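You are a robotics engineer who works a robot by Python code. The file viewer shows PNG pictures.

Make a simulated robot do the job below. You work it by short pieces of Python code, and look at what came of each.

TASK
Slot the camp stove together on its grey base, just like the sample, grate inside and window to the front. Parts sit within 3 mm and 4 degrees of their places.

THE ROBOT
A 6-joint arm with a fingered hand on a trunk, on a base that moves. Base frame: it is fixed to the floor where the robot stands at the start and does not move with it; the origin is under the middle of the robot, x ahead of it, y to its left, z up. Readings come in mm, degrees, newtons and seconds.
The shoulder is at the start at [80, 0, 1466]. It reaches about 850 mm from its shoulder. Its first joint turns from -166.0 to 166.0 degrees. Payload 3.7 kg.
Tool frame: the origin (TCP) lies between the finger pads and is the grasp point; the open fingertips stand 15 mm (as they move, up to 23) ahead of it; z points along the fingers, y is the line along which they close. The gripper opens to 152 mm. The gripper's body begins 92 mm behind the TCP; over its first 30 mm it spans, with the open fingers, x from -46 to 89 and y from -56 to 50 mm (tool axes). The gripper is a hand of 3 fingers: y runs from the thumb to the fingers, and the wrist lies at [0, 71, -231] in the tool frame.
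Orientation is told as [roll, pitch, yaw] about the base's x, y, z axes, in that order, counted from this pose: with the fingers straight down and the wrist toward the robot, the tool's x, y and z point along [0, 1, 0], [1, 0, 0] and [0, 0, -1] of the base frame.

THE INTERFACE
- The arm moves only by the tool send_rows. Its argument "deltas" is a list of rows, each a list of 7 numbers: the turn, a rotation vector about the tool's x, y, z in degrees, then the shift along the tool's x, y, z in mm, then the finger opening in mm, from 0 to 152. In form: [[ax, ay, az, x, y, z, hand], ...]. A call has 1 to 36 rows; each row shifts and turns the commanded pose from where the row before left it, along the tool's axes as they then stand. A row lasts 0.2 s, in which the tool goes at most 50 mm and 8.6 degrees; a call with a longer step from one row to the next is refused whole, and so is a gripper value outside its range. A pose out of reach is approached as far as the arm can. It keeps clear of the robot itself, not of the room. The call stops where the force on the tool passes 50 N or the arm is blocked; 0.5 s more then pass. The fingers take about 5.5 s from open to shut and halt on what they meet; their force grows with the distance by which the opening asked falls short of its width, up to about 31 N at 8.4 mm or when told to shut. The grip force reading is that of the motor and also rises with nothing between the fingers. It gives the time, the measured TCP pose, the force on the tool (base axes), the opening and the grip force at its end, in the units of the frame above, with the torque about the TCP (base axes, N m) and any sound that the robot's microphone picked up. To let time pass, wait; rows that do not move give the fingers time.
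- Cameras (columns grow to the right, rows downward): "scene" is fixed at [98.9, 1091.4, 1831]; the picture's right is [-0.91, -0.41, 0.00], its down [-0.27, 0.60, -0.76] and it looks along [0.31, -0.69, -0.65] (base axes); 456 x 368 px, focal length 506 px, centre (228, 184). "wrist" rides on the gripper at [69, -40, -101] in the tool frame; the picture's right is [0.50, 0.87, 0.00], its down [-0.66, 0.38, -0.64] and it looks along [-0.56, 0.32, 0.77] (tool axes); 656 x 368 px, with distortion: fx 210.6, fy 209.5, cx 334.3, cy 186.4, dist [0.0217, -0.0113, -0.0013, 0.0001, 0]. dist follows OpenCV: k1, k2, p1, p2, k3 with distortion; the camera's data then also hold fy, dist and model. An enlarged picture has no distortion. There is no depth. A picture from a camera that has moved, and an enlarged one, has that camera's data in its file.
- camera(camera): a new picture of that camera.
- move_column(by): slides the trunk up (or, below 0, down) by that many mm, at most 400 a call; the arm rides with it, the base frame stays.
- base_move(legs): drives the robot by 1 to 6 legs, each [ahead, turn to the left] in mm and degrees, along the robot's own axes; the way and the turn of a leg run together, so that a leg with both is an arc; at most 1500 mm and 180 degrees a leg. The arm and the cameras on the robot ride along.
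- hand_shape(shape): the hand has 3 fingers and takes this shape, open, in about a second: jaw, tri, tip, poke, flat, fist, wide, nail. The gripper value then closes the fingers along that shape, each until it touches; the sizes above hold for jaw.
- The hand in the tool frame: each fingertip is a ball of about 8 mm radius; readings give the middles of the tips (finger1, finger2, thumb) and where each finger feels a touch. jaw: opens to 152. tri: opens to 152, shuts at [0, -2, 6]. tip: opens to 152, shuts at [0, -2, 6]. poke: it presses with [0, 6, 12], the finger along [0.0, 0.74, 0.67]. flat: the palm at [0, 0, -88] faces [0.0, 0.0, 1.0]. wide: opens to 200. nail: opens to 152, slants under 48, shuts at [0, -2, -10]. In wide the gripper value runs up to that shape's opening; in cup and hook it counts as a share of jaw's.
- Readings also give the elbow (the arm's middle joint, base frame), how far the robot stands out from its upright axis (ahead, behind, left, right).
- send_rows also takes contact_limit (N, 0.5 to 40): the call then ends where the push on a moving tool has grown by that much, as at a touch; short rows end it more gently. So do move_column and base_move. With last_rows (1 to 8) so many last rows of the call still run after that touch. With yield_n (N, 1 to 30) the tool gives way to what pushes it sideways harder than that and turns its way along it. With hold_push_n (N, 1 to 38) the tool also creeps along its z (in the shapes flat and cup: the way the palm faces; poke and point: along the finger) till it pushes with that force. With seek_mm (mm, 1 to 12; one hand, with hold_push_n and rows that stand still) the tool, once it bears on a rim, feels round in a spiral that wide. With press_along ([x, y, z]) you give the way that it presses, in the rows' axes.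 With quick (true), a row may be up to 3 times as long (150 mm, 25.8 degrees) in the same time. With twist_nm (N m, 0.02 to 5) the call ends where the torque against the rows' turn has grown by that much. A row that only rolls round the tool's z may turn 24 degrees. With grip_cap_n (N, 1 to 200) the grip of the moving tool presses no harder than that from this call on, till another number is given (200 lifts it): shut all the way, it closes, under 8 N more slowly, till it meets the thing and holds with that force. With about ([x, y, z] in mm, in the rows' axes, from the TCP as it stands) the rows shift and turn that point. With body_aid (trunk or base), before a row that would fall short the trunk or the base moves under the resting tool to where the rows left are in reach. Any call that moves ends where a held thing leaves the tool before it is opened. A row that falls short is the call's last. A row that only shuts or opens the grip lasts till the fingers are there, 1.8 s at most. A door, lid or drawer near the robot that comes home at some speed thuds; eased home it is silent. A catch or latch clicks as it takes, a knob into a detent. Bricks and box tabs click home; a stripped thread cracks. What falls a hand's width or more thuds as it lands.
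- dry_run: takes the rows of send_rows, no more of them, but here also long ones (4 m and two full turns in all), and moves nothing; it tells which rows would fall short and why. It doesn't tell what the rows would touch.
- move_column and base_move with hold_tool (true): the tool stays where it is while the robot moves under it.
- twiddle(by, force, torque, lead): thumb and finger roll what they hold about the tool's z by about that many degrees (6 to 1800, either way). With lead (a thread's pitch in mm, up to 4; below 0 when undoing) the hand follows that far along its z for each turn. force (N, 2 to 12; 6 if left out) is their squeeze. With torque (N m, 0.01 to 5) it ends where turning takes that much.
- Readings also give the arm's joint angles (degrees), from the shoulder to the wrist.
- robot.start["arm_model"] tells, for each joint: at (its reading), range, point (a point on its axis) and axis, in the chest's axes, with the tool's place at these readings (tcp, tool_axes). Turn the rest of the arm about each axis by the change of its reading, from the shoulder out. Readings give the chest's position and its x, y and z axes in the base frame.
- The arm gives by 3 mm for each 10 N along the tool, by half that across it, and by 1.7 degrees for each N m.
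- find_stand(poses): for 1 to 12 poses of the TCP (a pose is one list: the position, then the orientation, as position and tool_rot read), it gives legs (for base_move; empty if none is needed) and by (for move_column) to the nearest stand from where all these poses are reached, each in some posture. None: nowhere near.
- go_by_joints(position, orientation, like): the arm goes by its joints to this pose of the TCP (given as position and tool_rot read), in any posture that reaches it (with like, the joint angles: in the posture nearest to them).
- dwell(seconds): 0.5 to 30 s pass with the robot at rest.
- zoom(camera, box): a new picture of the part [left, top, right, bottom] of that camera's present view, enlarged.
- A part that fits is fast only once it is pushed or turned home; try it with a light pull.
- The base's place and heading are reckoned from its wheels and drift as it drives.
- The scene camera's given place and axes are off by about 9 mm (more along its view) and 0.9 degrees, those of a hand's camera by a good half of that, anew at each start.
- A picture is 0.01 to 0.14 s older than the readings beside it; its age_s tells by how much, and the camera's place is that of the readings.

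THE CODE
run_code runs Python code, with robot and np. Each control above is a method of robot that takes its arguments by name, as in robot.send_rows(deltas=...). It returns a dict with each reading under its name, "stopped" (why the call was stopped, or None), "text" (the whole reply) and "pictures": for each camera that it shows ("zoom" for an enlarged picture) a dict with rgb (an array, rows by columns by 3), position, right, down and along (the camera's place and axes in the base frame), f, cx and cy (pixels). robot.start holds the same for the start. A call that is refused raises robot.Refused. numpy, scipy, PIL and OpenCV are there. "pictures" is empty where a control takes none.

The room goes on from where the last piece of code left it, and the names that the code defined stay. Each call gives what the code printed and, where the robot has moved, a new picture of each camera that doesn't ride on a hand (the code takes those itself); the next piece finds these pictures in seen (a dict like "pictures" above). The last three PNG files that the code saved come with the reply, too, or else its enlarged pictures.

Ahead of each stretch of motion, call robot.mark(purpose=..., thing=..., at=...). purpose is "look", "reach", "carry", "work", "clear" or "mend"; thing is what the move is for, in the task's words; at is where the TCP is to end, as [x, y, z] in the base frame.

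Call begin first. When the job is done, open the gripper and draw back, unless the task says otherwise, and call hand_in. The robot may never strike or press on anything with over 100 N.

Request:
begin()

```text
The code runs in /workdir/runs/start0.
t: 0.0
position: [206.0, -467.6, 1013.2]
tool_rot: [0.0, 0.0, 0.0]
ft_force: [0.5, 0.5, -0.5]
ft_torque: [-0.02, 0.01, 0.01]
gripper_width: 151.7
finger_force: 0.0
shape: jaw
fingertips: [[73.1, 42.2, 6.2], [-73.3, 41.2, 5.8], [-0.5, -83.4, 6.2]]
joint angles: [67.1, 39.2, 0.0, 62.7, -40.3, -113.8, -80.0]
elbow: [172.5, -223.2, 1221.2]
trunk travel left (down, up): [-826.0, 14.0]
robot x, y, heading: [0.2, 0.3, 0.3]
stands out: [332.0, 268.0, 304.0, 552.0]
chest position: [-0.7, -0.8, 1465.8]
chest axes: [[1.0, 0.0, 0.0], [0.0, 1.0, 0.0002], [0.0, -0.0002, 1.0]]
at 0 s; pictures: scene
```

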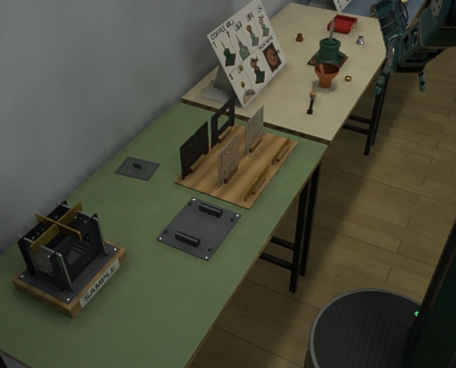

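```python
from PIL import Image
import json
print({k:v for k,v in robot.start.items() if k not in ('pictures','text')})
p=robot.start['pictures']['scene']; print({k:v for k,v in p.items() if k!='rgb'})
def z(cam,box,name):
    r=robot.zoom(camera=cam,box=box); p=r['pictures']['zoom']; Image.fromarray(p['rgb']).save(name); print(p['rgb'].shape,{k:v for k,v in p.items() if k!='rgb'}); return p
a=z('scene',[0,190,140,330],'a.png')
b=z('scene',[165,85,305,215],'b.png')
c=z('scene',[145,180,255,270],'c.png')
```

```text
{'stopped': None, 't': 0.0, 'position': [206.0, -467.6, 1013.2], 'tool_rot': [0.0, 0.0, 0.0], 'ft_force': [0.5, 0.5, -0.5], 'ft_torque': [-0.02, 0.01, 0.01], 'gripper_width': 151.7, 'finger_force': 0.0, 'shape': 'jaw', 'fingertips': [[73.1, 42.2, 6.2], [-73.3, 41.2, 5.8], [-0.5, -83.4, 6.2]], 'joint angles': [67.1, 39.2, 0.0, 62.7, -40.3, -113.8, -80.0], 'elbow': [172.5, -223.2, 1221.2], 'trunk travel left (down, up)': [-826.0, 14.0], 'robot x, y, heading': [0.2, 0.3, 0.3], 'stands out': [332.0, 268.0, 304.0, 552.0], 'chest position': [-0.7, -0.8, 1465.8], 'chest axes': [[1.0, 0.0, 0.0], [0.0, 1.0, 0.0002], [0.0, -0.0002, 1.0]], 'arm_model': {'at': [67.11, 39.19, 0.0, 62.71, -40.29, -113.75, -79.98], 'range': [[-164.0, 164.0], [-66.0, 124.0], [0.0, 0.0], [2.0, 147.0], [-164.0, 164.0], [-115.0, 55.0], [-172.0, 172.0]], 'point': [[80.0, 0.2, 98.3], [80.0, 0.2, 0.1], [105.2, -59.4, -79.3], [174.5, -223.5, -242.3], [209.2, -305.7, -259.3], [276.9, -466.1, -222.6], [231.9, -466.1, -276.2]], 'axis': [[0.0, -0.0002, -1.0], [-0.9212, -0.389, 0.0001], [0.0, 0.0, 0.0], [-0.9212, -0.389, 0.0001], [0.3807, -0.9014, 0.2064], [-0.7545, -0.1738, 0.6328], [-0.6426, 0.0, -0.7662]], 'slides': [False, False, False, False, False, False, False], 'tcp': [206.3, -466.1, -453.2], 'tool_axes':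 [[0.0001, 1.0, -0.0001], [1.0, -0.0001, 0.0002], [0.0002, -0.0001, -1.0]]}}
{'position': array([  98.9, 1091.4, 1831. ]), 'right': array([-0.9134, -0.407 ,  0.    ]), 'down': array([-0.266 ,  0.597 , -0.7568]), 'along': array([ 0.308 , -0.6913, -0.6536]), 'f': 505.5, 'cx': 228.0, 'cy': 184.0, 'age_s': 0.014}
(368, 456, 3) {'position': array([  98.9, 1091.4, 1831. ]), 'right': array([-0.9134, -0.407 ,  0.    ]), 'down': array([-0.266 ,  0.597 , -0.7568]), 'along': array([ 0.308 , -0.6913, -0.6536]), 'f': 1328.8, 'cx': 599.3, 'cy': -15.8, 'age_s': 0.014}
(368, 456, 3) {'position': array([  98.9, 1091.4, 1831. ]), 'right': array([-0.9134, -0.407 ,  0.    ]), 'down': array([-0.266 ,  0.597 , -0.7568]), 'along': array([ 0.308 , -0.6913, -0.6536]), 'f': 1431.1, 'cx': 208.2, 'cy': 280.2, 'age_s': 0.014}
(368, 456, 3) {'position': array([  98.9, 1091.4, 1831. ]), 'right': array([-0.9134, -0.407 ,  0.    ]), 'down': array([-0.266 ,  0.597 , -0.7568]), 'along': array([ 0.308 , -0.6913, -0.6536]), 'f': 2067.1, 'cx': 342.5, 'cy': 16.4, 'age_s': 0.014}
at 0 s; pictures: a.png, b.png, c.png
```

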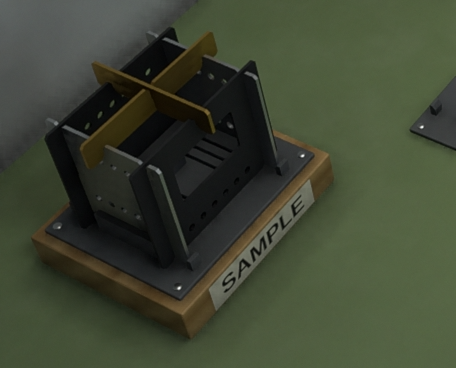

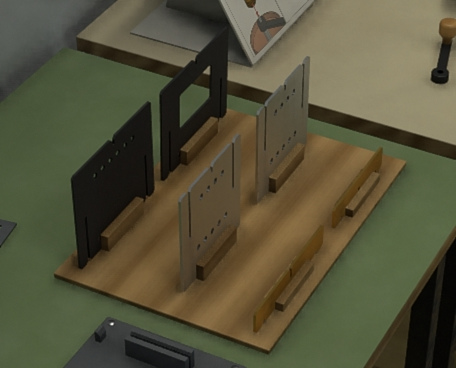

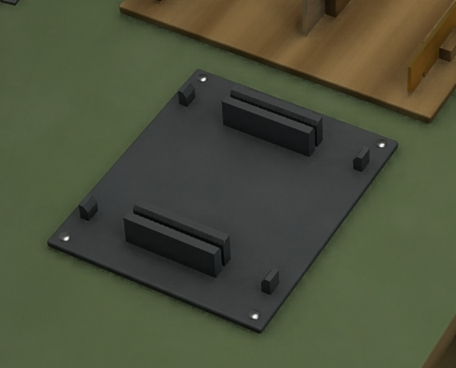

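```python
import cv2
def zz(cam,cx,cy,w=76):
    h=w*368/456 if cam=='scene' else w*368/656
    r=robot.zoom(camera=cam,box=[cx-w/2,cy-h/2,cx+w/2,cy+h/2]); return r['pictures']['zoom']
def save(p,name,s=2,gamma=1.0):
    im=p['rgb'] if isinstance(p,dict) else p
    im=(255*(im/255.)**gamma).astype(np.uint8)
    im=cv2.resize(im,None,fx=s,fy=s,interpolation=cv2.INTER_CUBIC)
    Image.fromarray(im).save(name)
def mosaic(x0,y0,nx,ny,n=3):
    # scene mosaic at 6x
    W=76;H=W*368/456
    rows=[];first=None
    for j in range(ny):
        row=[]
        for i in range(nx):
            ps=[robot.zoom(camera='scene',box=[x0+i*W,y0+j*H,x0+(i+1)*W,y0+(j+1)*H])['pictures']['zoom'] for k in range(n)]
            p=ps[0]
            if first is None: first=dict(p)
            row.append(np.mean([q['rgb'] for q in ps],0))
        rows.append(np.hstack(row))
    first['rgb']=np.vstack(rows); return first
S=mosaic(5,192,2,2); print({k:v for k,v in S.items() if k!='rgb'})
save(S,'a.png',1.5,0.6)
R=mosaic(160,90,2,2); save(R,'b.png',1.5,0.7);print({k:v for k,v in R.items() if k!='rgb'})
G=mosaic(105,145,2,2); save(G,'c.png',1.5,0.7);print({k:v for k,v in G.items() if k!='rgb'})
```

```text
{'position': array([  98.9, 1091.4, 1831. ]), 'right': array([-0.9134, -0.407 ,  0.    ]), 'down': array([-0.266 ,  0.597 , -0.7568]), 'along': array([ 0.308 , -0.6913, -0.6536]), 'f': 3033.2, 'cx': 1338.0, 'cy': -47.9, 'age_s': 0.014}
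{'position': array([  98.9, 1091.4, 1831. ]), 'right': array([-0.9134, -0.407 ,  0.    ]), 'down': array([-0.266 ,  0.597 , -0.7568]), 'along': array([ 0.308 , -0.6913, -0.6536]), 'f': 3033.2, 'cx': 408.0, 'cy': 564.1, 'age_s': 0.014}
{'position': array([  98.9, 1091.4, 1831. ]), 'right': array([-0.9134, -0.407 ,  0.    ]), 'down': array([-0.266 ,  0.597 , -0.7568]), 'along': array([ 0.308 , -0.6913, -0.6536]), 'f': 3033.2, 'cx': 738.0, 'cy': 234.1, 'age_s': 0.014}
at 0 s; pictures: a.png, b.png, c.png
```

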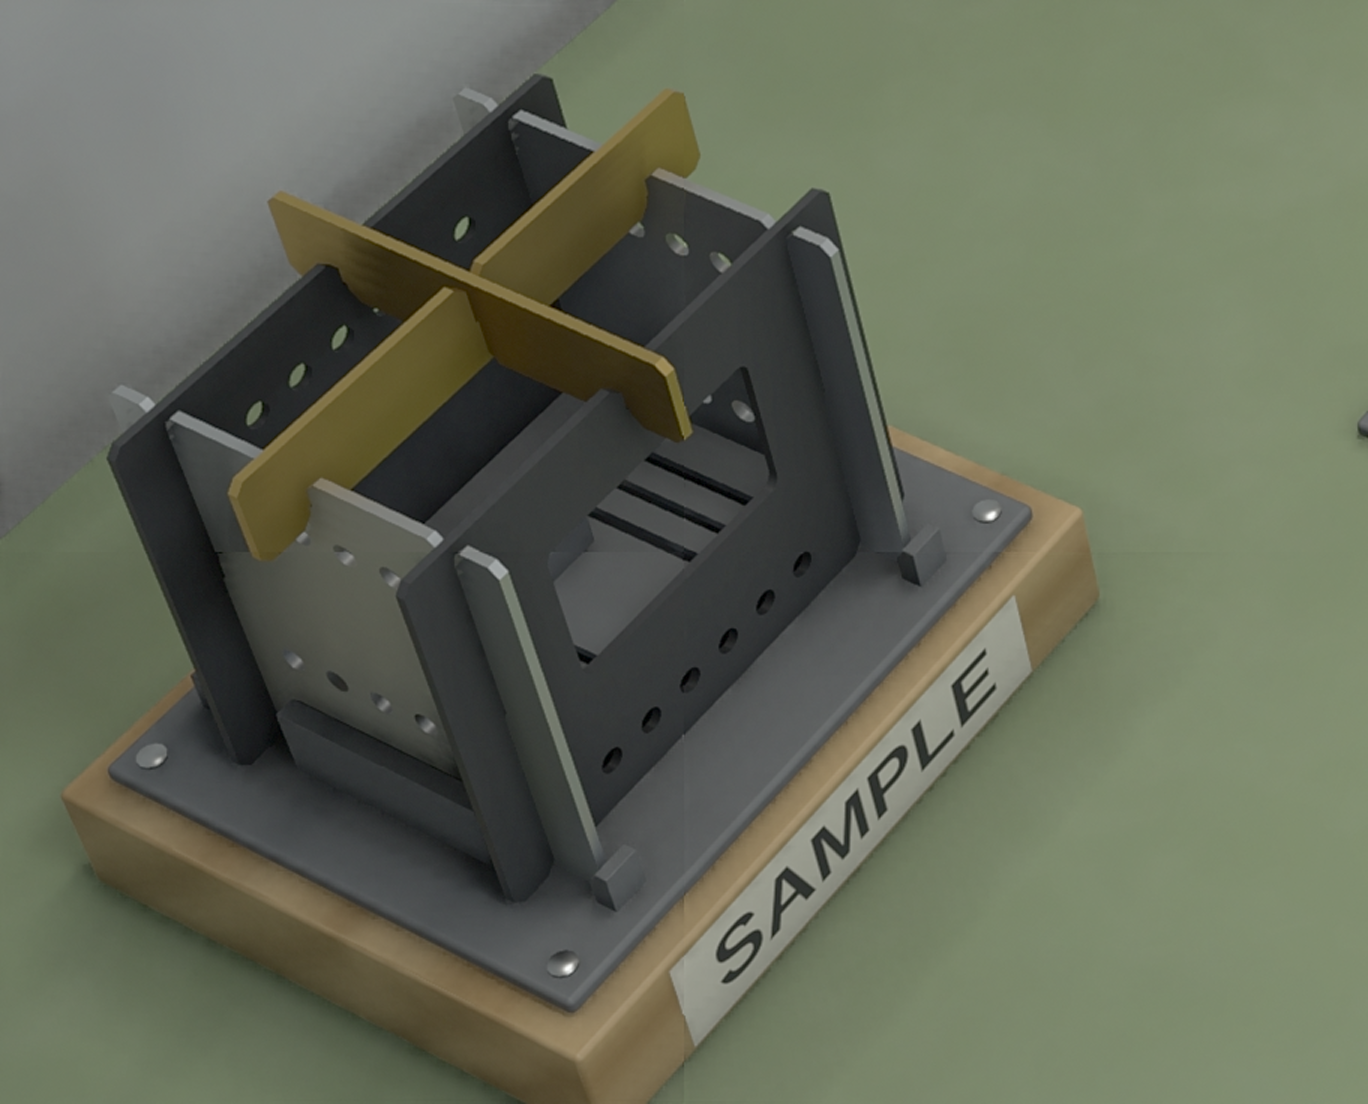

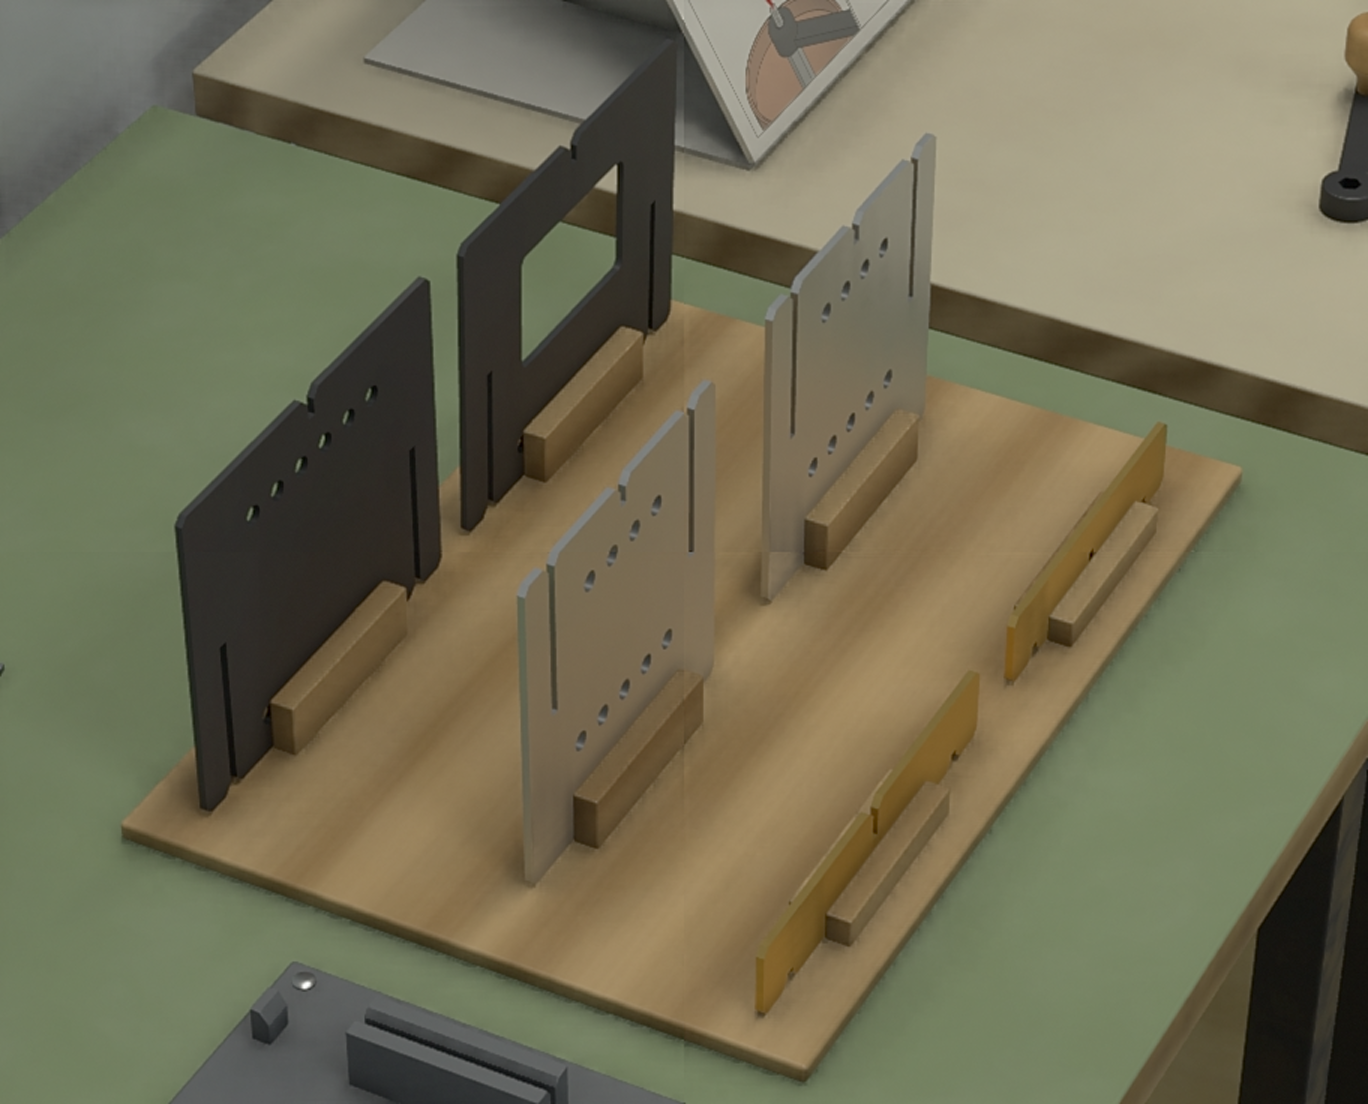

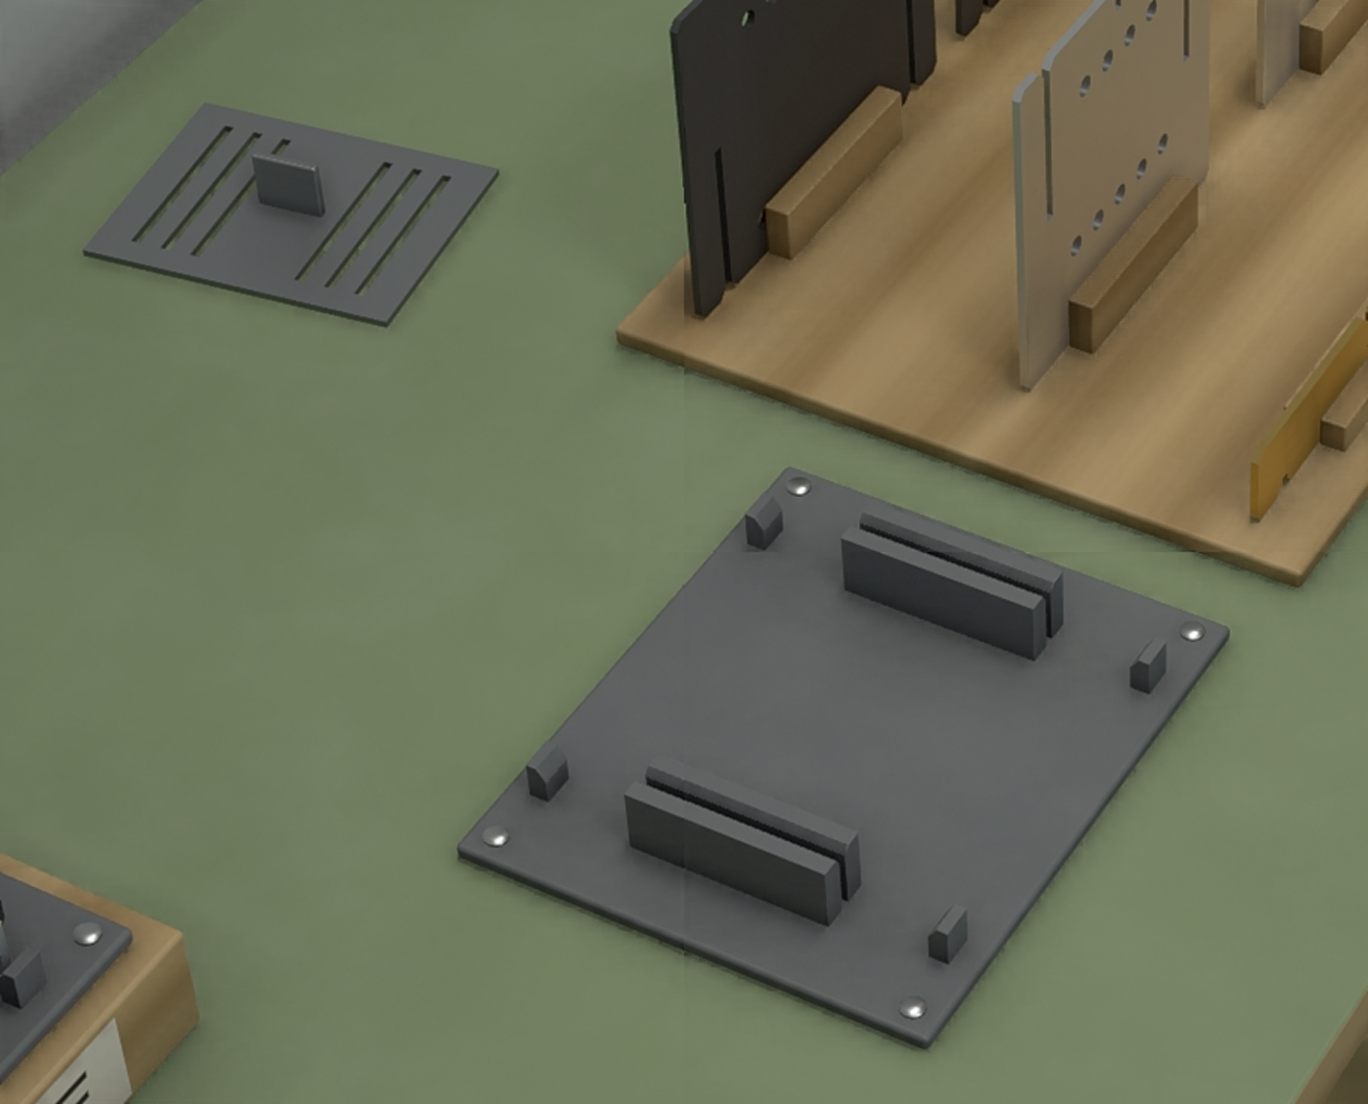

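```python
r=robot.camera(camera='wrist'); W0=r['pictures']['wrist']; print({k:v for k,v in W0.items() if k!='rgb'})
save(W0,'a.png',2)
r=robot.camera(camera='scene'); save(r['pictures']['scene'],'b.png',3,0.7)
print(r['text'])
import time
```

```text
{'position': array([ 165.6, -397.1, 1113.1]), 'right': array([8.658e-01, 5.005e-01, 4.000e-04]), 'down': array([ 0.383 , -0.6631,  0.6432]), 'along': array([ 0.3221, -0.5567, -0.7657]), 'f': 210.6, 'cx': 334.3, 'cy': 186.4, 'fy': 209.5, 'dist': array([ 0.0217, -0.0113, -0.0013,  0.0001,  0.    ]), 'model': 'radial', 'age_s': 0.043}
taken
at 0 s; pictures: a.png, b.png
```

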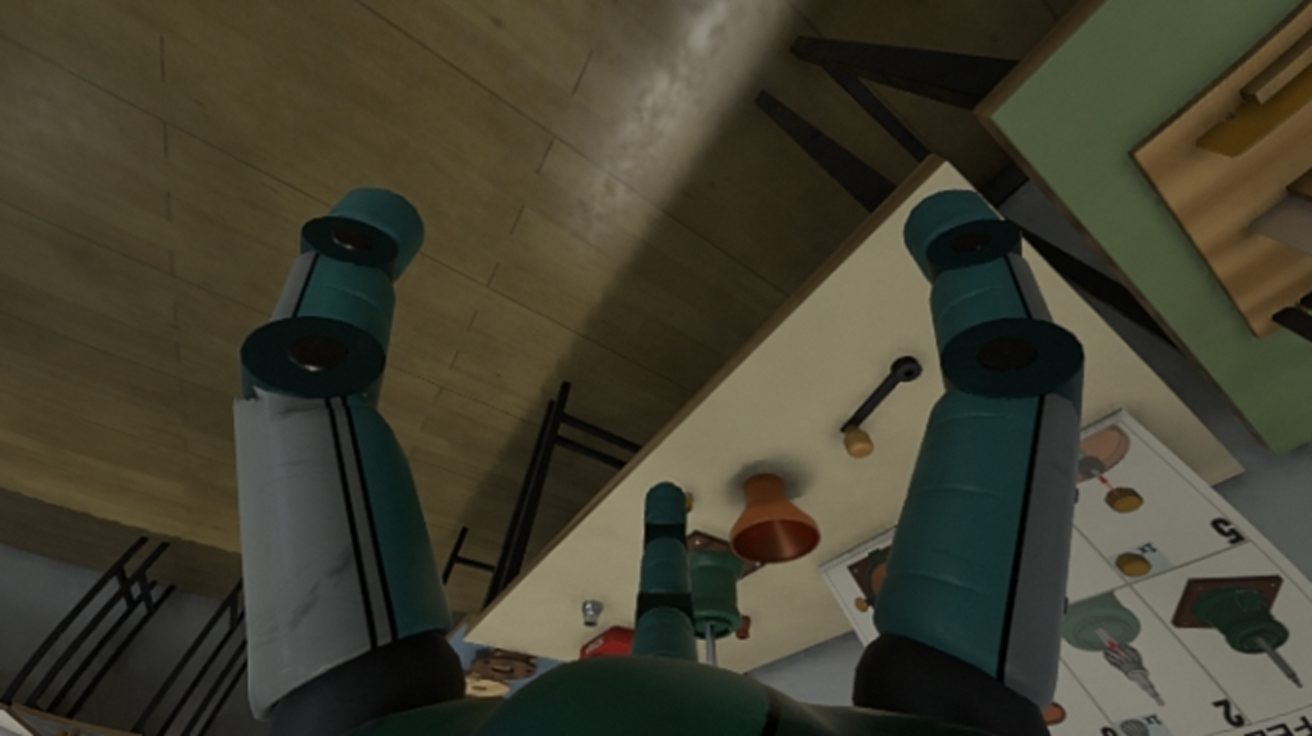

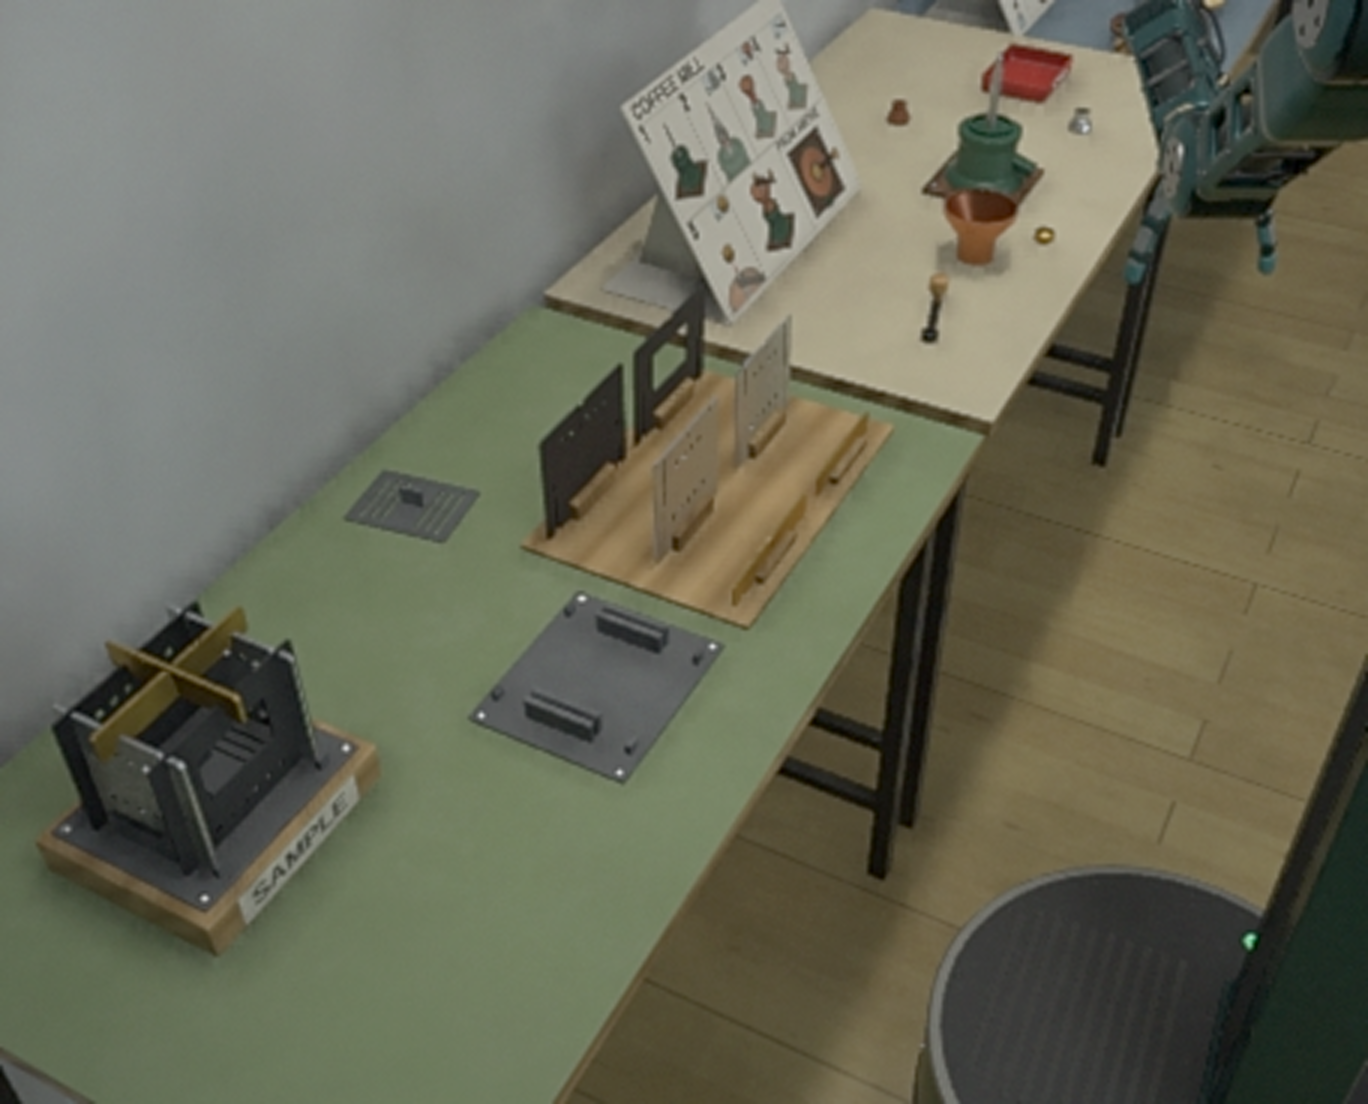

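```python
from scipy.spatial.transform import Rotation as Rot
from scipy.optimize import least_squares
np.set_printoptions(precision=2,suppress=True,linewidth=150)
def ray(p,u,v):
    if 'dist' in p and p.get('dist') is not None:
        K=np.array([[p['f'],0,p['cx']],[0,p.get('fy',p['f']),p['cy']],[0,0,1]])
        x,y=cv2.undistortPoints(np.array([[[u,v]]],float),K,np.array(p['dist']))[0,0]
    else:
        x=(u-p['cx'])/p['f'];y=(v-p['cy'])/p.get('fy',p['f'])
    d=p['along']+x*p['right']+y*p['down']; return np.array(p['position'],float),d/np.linalg.norm(d)
def onz(p,u,v,z):
    o,d=ray(p,u,v); return o+d*(z-o[2])/d[2]
def tri(rs):
    A=np.zeros((3,3));b=np.zeros(3)
    for o,d in rs:
        M=np.eye(3)-np.outer(d,d);A+=M;b+=M@o
    X=np.linalg.solve(A,b); return X,[np.linalg.norm(np.cross(X-o,d)) for o,d in rs]
print(tri([ray(R,1241/1.5,468/1.5),ray(W0,1133/2,153/2)]))
print(tri([ray(R,157/1.5,106/1.5),ray(W0,1277/2,452/2)]))
Wz=robot.zoom(camera='wrist',box=[476,0,656,180])['pictures']['zoom'];print({k:v for k,v in Wz.items() if k!='rgb'}); save(Wz,'a.png',2,0.6)
```

```text
(array([ 459.28, -302.47,  803.19]), [np.float64(6.044843043883621), np.float64(6.044843043883703)])
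(array([ 967.12, -374.37,  797.14]), [np.float64(5.339547196764839), np.float64(5.339547196764821)])
{'position': array([ 165.6, -397.1, 1113.1]), 'right': array([0.87, 0.5 , 0.  ]), 'down': array([ 0.38, -0.66,  0.64]), 'along': array([ 0.32, -0.56, -0.77]), 'f': 407.4, 'cx': -81.9, 'cy': 384.3, 'age_s': 0.043}
at 0 s; pictures: a.png
```

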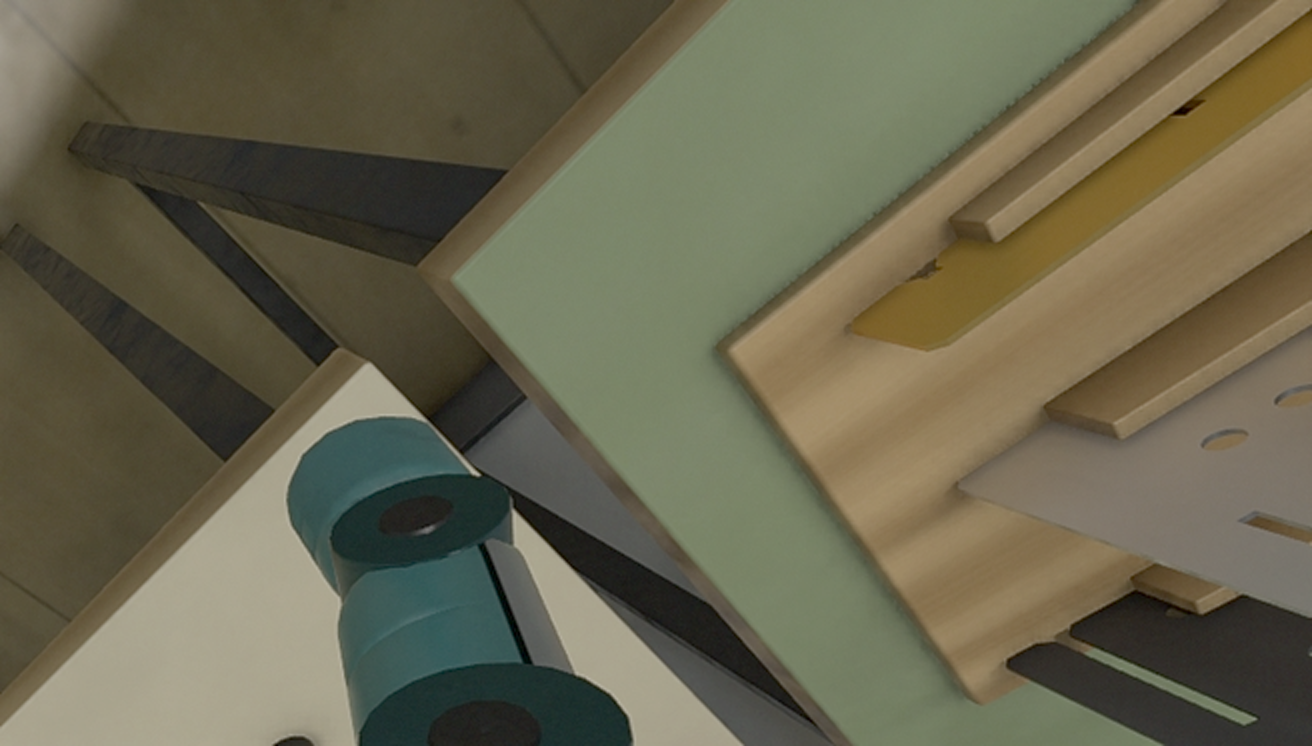

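```python
ZT=797
def P(p,u,v,z,s=1.5): return onz(p,u/s,v/s,z)
print('base corners',[P(G,*q,ZT+4) for q in [(788,466),(1230,629),(928,1042),(458,850)]])
sc=[P(G,*q,ZT+5) for q in [(798,487),(1192,632),(912,1008),(495,836)]];print('screws',sc,[np.linalg.norm(sc[i]-sc[i-1]) for i in range(4)])
gr=[P(G,*q,ZT+3) for q in [(206,103),(499,171),(388,320),(84,250)]];print('grate',gr,[np.linalg.norm(gr[i]-gr[i-1]) for i in range(4)])
print('rack',[P(R,*q,ZT+8) for q in [(122,826),(805,1068),(1241,468)]])
for n,b,t1,t2 in [('back',(205,812),(180,517),(425,278)),('win',(466,533),(461,246),(674,38)),('s1',(530,884),(522,591),(712,378)),('s2',(766,602),(768,312),(932,131)),('b1',(762,1013),(760,952),(976,669)),('b2',(1010,682),(1011,623),(1164,421))]:
    B=P(R,*b,ZT+8)
    o,d=ray(R,t1[0]/1.5,t1[1]/1.5); s=np.dot(B[:2]-o[:2],d[:2])/np.dot(d[:2],d[:2]); T=o+s*d
    T2=P(R,*t2,T[2]); print(n,B,T,T2,'h',T[2]-B[2],'L',np.linalg.norm(T2-T),'mid',(T+T2)/2)
print('rails', [P(G,*q,ZT+4) for q in [(629,846),(830,925),(840,909),(849,899),(860,884),(845,589),(1035,660),(1045,648),(1053,637),(1063,624)]])
print('stops', [P(G,*q,ZT+4) for q in [(531,793),(546,800),(568,775),(930,956),(947,963),(966,938),(749,542),(763,549),(1131,686),(1147,692)]])
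ss=[P(S,*q,ZT+35) for q in [(151,756),(563,964),(986,511)]];print(ss,[np.linalg.norm(ss[i]-ss[i-1]) for i in range(3)])
```

```text
base corners [array([658.26,  99.69, 801.  ]), array([491.97, 111.4 , 801.  ]), array([505.73, 307.84, 801.  ]), array([671.01, 297.43, 801.  ])]
screws [array([649.91, 108.61, 802.  ]), array([502.26, 118.62, 802.  ]), array([515.36, 298.71, 802.  ]), array([663.  , 288.47, 802.  ])] [np.float64(180.34034958361863), np.float64(147.99364159209614), np.float64(180.56338788652087), np.float64(147.99582235917663)]
grate [array([946.48,   8.31, 800.  ]), array([827.29,  -0.63, 800.  ]), array([821.03,  87.99, 800.  ]), array([939.68,  98.8 , 800.  ])] [np.float64(90.74522852803798), np.float64(119.52408348219727), np.float64(88.83549552876445), np.float64(119.13521456735793)]
rack [array([741.95,  65.62, 805.  ]), array([479.71,  81.81, 805.  ]), array([ 452.94, -293.25,  805.  ])]
back [719.18  47.26 805.  ] [719.84  47.66 932.75] [ 707.42 -112.15  932.75] h 127.7469541376937 L 160.2924618955025 mid [713.63 -32.25 932.75]
win [ 705.48 -135.56  805.  ] [ 704.68 -135.96  932.6 ] [ 692.1  -297.95  932.6 ] h 127.59890603675774 L 162.47946450050603 mid [ 698.39 -216.95  932.6 ]
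s1 [599.93  35.7  805.  ] [600.93  36.17 931.2 ] [591.67 -99.01 931.2 ] h 126.20158257988669 L 135.49805686840816 mid [596.3  -31.42 931.2 ]
s2 [ 586.56 -142.35  805.  ] [ 588.55 -141.57  932.92] [ 578.59 -275.53  932.92] h 127.92135779999103 L 134.33787992883788 mid [ 583.57 -208.55  932.92]
b1 [502.66  63.18 805.  ] [503.81  63.64 832.17] [ 491.43 -104.23  832.17] h 27.17222807827477 L 168.3203998991634 mid [497.62 -20.29 832.17]
b2 [ 488.29 -134.7   805.  ] [ 489.42 -134.34  831.83] [ 479.52 -273.9   831.83] h 26.825867783974445 L 139.90493265019688 mid [ 484.47 -204.12  831.83]
rails [array([623.8 , 274.57, 801.  ]), array([552.76, 278.43, 801.  ]), array([552.89, 271.4 , 801.  ]), array([552.22, 266.64, 801.  ]), array([551.89, 259.77, 801.  ]), array([614.06, 145.37, 801.  ]), array([543.64, 150.  , 801.  ]), array([542.99, 143.71, 801.  ]), array([542.73, 138.06, 801.  ]), array([542.27, 131.28, 801.  ])]
stops [array([662.43, 267.23, 801.  ]), array([656.69, 267.95, 801.  ]), array([655.69, 255.75, 801.  ]), array([519.76, 277.32, 801.  ]), array([513.9 , 277.76, 801.  ]), array([512.97, 266.42, 801.  ]), array([653.04, 138.22, 801.  ]), array([647.26, 139.33, 801.  ]), array([510.73, 148.22, 801.  ]), array([504.99, 148.61, 801.  ])]
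[array([897.04, 565.39, 832.  ]), array([748.85, 575.86, 832.  ]), array([736.32, 394.62, 832.  ])] [np.float64(234.506193238353), np.float64(148.5607560097365), np.float64(181.67074306729285)]
at 0 s; pictures: none, as the robot has not moved
```

```python
sp=robot.start['pictures']['scene']
print('table edge',[P(sp,*q,ZT,3) for q in [(983,435),(556,1100),(535,308)]])
for zb in (200,250,300,350): print(zb,[P(sp,*q,zb,3) for q in [(930,1010),(1115,867),(990,900),(1260,910)]])
print('legs',[P(sp,*q,0,3) for q in [(878,878),(905,826)]])
R0=np.array([[0,1,0],[1,0,0],[0,0,-1.]]).T
def rotm(rpy): return Rot.from_euler('xyz',rpy,degrees=True).as_matrix()@R0
def rpy(Rm): return Rot.from_matrix(Rm@R0.T).as_euler('xyz',degrees=True)
AM=robot.start['arm_model']
def fk(q,full=False):
    Rm=np.eye(3);t=np.zeros(3);pts=[]
    for i in range(7):
        ax=np.array(AM['axis'][i]);p=np.array(AM['point'][i]);pts.append(Rm@p+t)
        if np.linalg.norm(ax)<.5: continue
        Ri=Rot.from_rotvec(ax/np.linalg.norm(ax)*np.radians(q[i]-AM['at'][i])).as_matrix()
        t=t+Rm@(p-Ri@p);Rm=Rm@Ri
    out=(Rm@np.array(AM['tcp'])+t,Rm@np.array(AM['tool_axes']).T)
    return out+(pts,) if full else out
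idx=[0,1,3,4,5,6]
lo=np.array(AM['range'])[idx,0];hi=np.array(AM['range'])[idx,1]
def ik(pos,Rm,chest,q0):
    def f(x):
        q=np.zeros(7);q[idx]=x;p,Rr=fk(q)
        return np.r_[p+chest-pos,200*Rot.from_matrix(Rr@Rm.T).as_rotvec()]
    s=least_squares(f,np.clip(np.array(q0)[idx],lo+.1,hi-.1),bounds=(lo,hi));q=np.zeros(7);q[idx]=s.x
    return q,np.linalg.norm(s.fun)
poses=[[596,-31,920,0,0,176],[583,-208,920,0,0,176],[713,-32,920,0,0,176],[698,-217,920,0,0,176],[497,-20,826,0,0,176],[484,-204,826,0,0,176],[587,268,920,0,0,-94],[578,139,920,0,0,-94],[630,200,1070,0,0,176],[534,207,920,0,0,176]]
print(robot.find_stand(poses=poses)['text'])
print(robot.find_stand(poses=poses+[[883,49,818,0,0,-85.5]])['text'])
print(robot.find_stand(poses=[[883,49,818,0,0,-85.5]])['text'])
print(robot.find_stand(poses=[[883,49,818,0,0,94.5]])['text'])
```

```text
table edge [array([ 356.76, -328.94,  797.  ]), array([421.2, 599.3, 797. ]), array([ 955.41, -361.64,  797.  ])]
200 [array([245.88,  24.57, 200.  ]), array([  85.13, -282.45,  200.  ]), array([ 222.42, -163.35,  200.  ]), array([-100.45, -290.12,  200.  ])]
250 [array([241.37,  57.27, 250.  ]), array([  85.55, -240.34,  250.  ]), array([ 218.64, -124.88,  250.  ]), array([ -94.34, -247.77,  250.  ])]
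300 [array([236.87,  89.97, 300.  ]), array([  85.97, -198.22,  300.  ]), array([214.85, -86.42, 300.  ]), array([ -88.23, -205.42,  300.  ])]
350 [array([232.36, 122.68, 350.  ]), array([  86.39, -156.1 ,  350.  ]), array([211.06, -47.95, 350.  ]), array([ -82.12, -163.06,  350.  ])]
legs [array([ 399.41, -288.16,    0.  ]), array([ 392.73, -397.67,   -0.  ])]
legs: [[0.0, -26.6], [167.7, 0.0], [0.0, 26.6]]
by: -100.0
legs: None
by: None
legs: [[0.0, 11.3], [382.4, 0.0], [0.0, -41.3]]
by: -200.0
legs: [[0.0, 11.3], [382.4, 0.0], [0.0, -11.3]]
by: -200.0
at 0 s; pictures: scene
```

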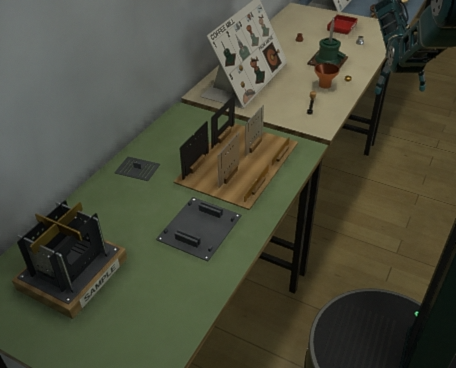

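```python
for u,v in [(1368,650),(1190,1100)]:
    o,d=ray(sp,u/3,v/3)
    print([o+d*(y-o[1])/d[1] for y in (-120,-60,0)])
p=robot.zoom(camera='scene',box=[280,190,456,368])['pictures']['zoom'];save(p,'a.png',2,0.5)
H=mosaic(304,0,2,2,1);save(H,'b.png',1.5,0.6)
# wrist centre
wc=np.array(AM['point'][5]); Rt=np.array(AM['tool_axes']).T
print('wrist in tool',Rt.T@(wc-np.array(AM['tcp'])))
for e in (2,10,20,30,60,90,120,147):
    q=list(AM['at']);q[3]=e;_,_,pts=fk(q,True);print(e,np.linalg.norm(pts[5]-pts[1]))
def allik(pos,Rm,chest,n=25):
    rng=np.random.default_rng(0);out=[]
    for k in range(n):
        q0=np.zeros(7);q0[idx]=rng.uniform(lo,hi)*[0.4,1,1,1,1,1]
        q,e=ik(np.array(pos,float),Rm,np.array(chest,float),q0)
        if e<0.5 and not any(np.abs(q-o).max()<2 for o in out): out.append(q)
    return out
for yaw in (176,-4,86,-94):
    print(yaw,allik([596,-31,920],rotm([0,0,yaw]),[200,0,1400]))
```

```text
[array([ -76.62, -120.  ,  813.39]), array([-67.92, -60.  , 863.8 ]), array([-59.23,   0.  , 914.2 ])]
[array([ -85.16, -120.  ,   -5.96]), array([-76.04, -60.  ,  85.03]), array([-66.92,   0.  , 176.01])]
wrist in tool [  -0.02   70.65 -230.59]
2 604.1847900416046
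10 606.903564826442
20 606.2145576069687
30 600.9907534414849
60 558.709678042491
90 479.28106696951056
120 368.70418904229354
147 250.37002241373716
176 []
-4 []
86 []
-94 []
at 0 s; pictures: a.png, b.png
```

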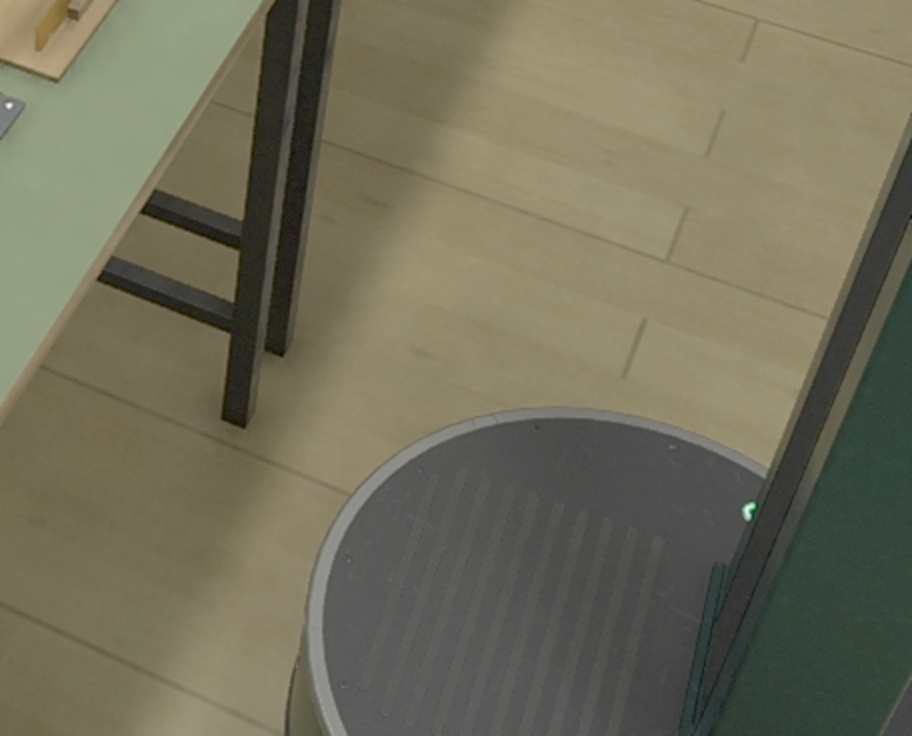

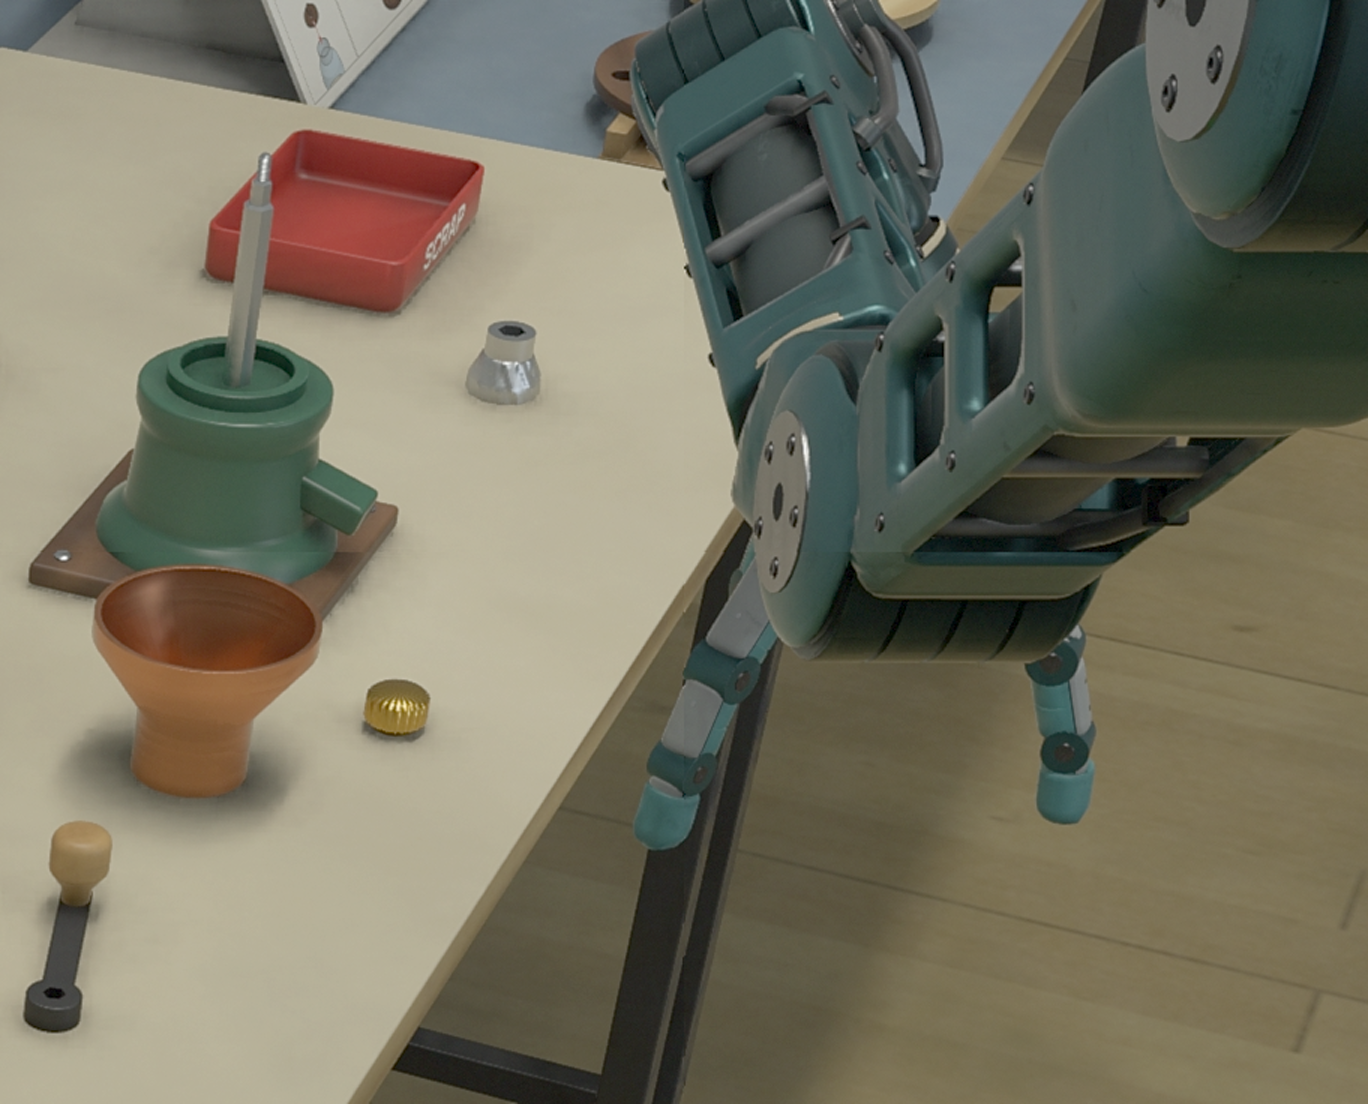

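```python
print(fk(AM['at']))
for yaw in (176,86,-94,-4):
    print(yaw,ik(np.array([596,-31,920.]),rotm([0,0,yaw]),np.array([100,0,1400.]),[0,20,0,90,0,-70,0]),ik(np.array([596,-31,920.]),rotm([0,0,yaw]),np.array([100,0,1400.]),[0,20,0,90,0,-70,-150]))
print(allik([206,-467,1013],rotm([0,0,0]),[0,0,1466],10))
```

```text
(array([ 206.3, -466.1, -453.2]), array([[ 0.,  1.,  0.],
       [ 1., -0., -0.],
       [-0.,  0., -1.]]))
176 (array([   0.87,    9.8 ,    0.  ,  105.09,   -6.75,  -74.68, -172.  ]), np.float64(22.87730491014183)) (array([   0.87,    9.8 ,    0.  ,  105.09,   -6.75,  -74.68, -172.  ]), np.float64(22.8773049105142))
86 (array([  -5.33,   22.68,    0.  ,   86.29,  -42.55, -110.35,  -95.59]), np.float64(2.3243800386754705e-13)) (array([  -5.33,   22.68,    0.  ,   86.29,  -42.55, -110.35,  -95.59]), np.float64(2.355868694000378e-13))
-94 (array([  13.89,   22.79,    0.  ,   86.12,   42.6 , -110.65,   95.16]), np.float64(2.3596305716425963e-13)) (array([   1.94,   -4.78,    0.  ,  101.44, -148.  ,   55.  ,  -87.85]), np.float64(154.73994228278994))
-4 (array([   4.24,   62.4 ,    0.  ,    2.  ,   -0.15, -112.35,   -0.24]), np.float64(36.05354843060914)) (array([   4.24,   62.4 ,    0.  ,    2.  ,   -0.15, -112.35,   -0.24]), np.float64(36.05354843062073))
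[array([  67.18,   39.36,    0.  ,   62.43,  -40.28, -113.62,  -79.97])]
at 0 s; pictures: none, as the robot has not moved
```

```python
def crop(p,x0,y0,x1,y1,s=4,g=0.6,grid=True):
    im=p['rgb'][y0:y1,x0:x1].astype(np.float32); im=255*(im/255.)**g
    im=np.clip(cv2.resize(im,None,fx=s,fy=s,interpolation=cv2.INTER_CUBIC),0,255).astype(np.uint8); return im
def put(im,n): Image.fromarray(im).save(n)
put(crop(R,330,240,680,690,3,0.8),'a.png')
put(crop(R,100,10,470,560,2.5,0.5),'b.png')
put(crop(G,330,480,680,700,4,0.5),'c.png')
```

```text
at 0 s; pictures: a.png, b.png, c.png
```

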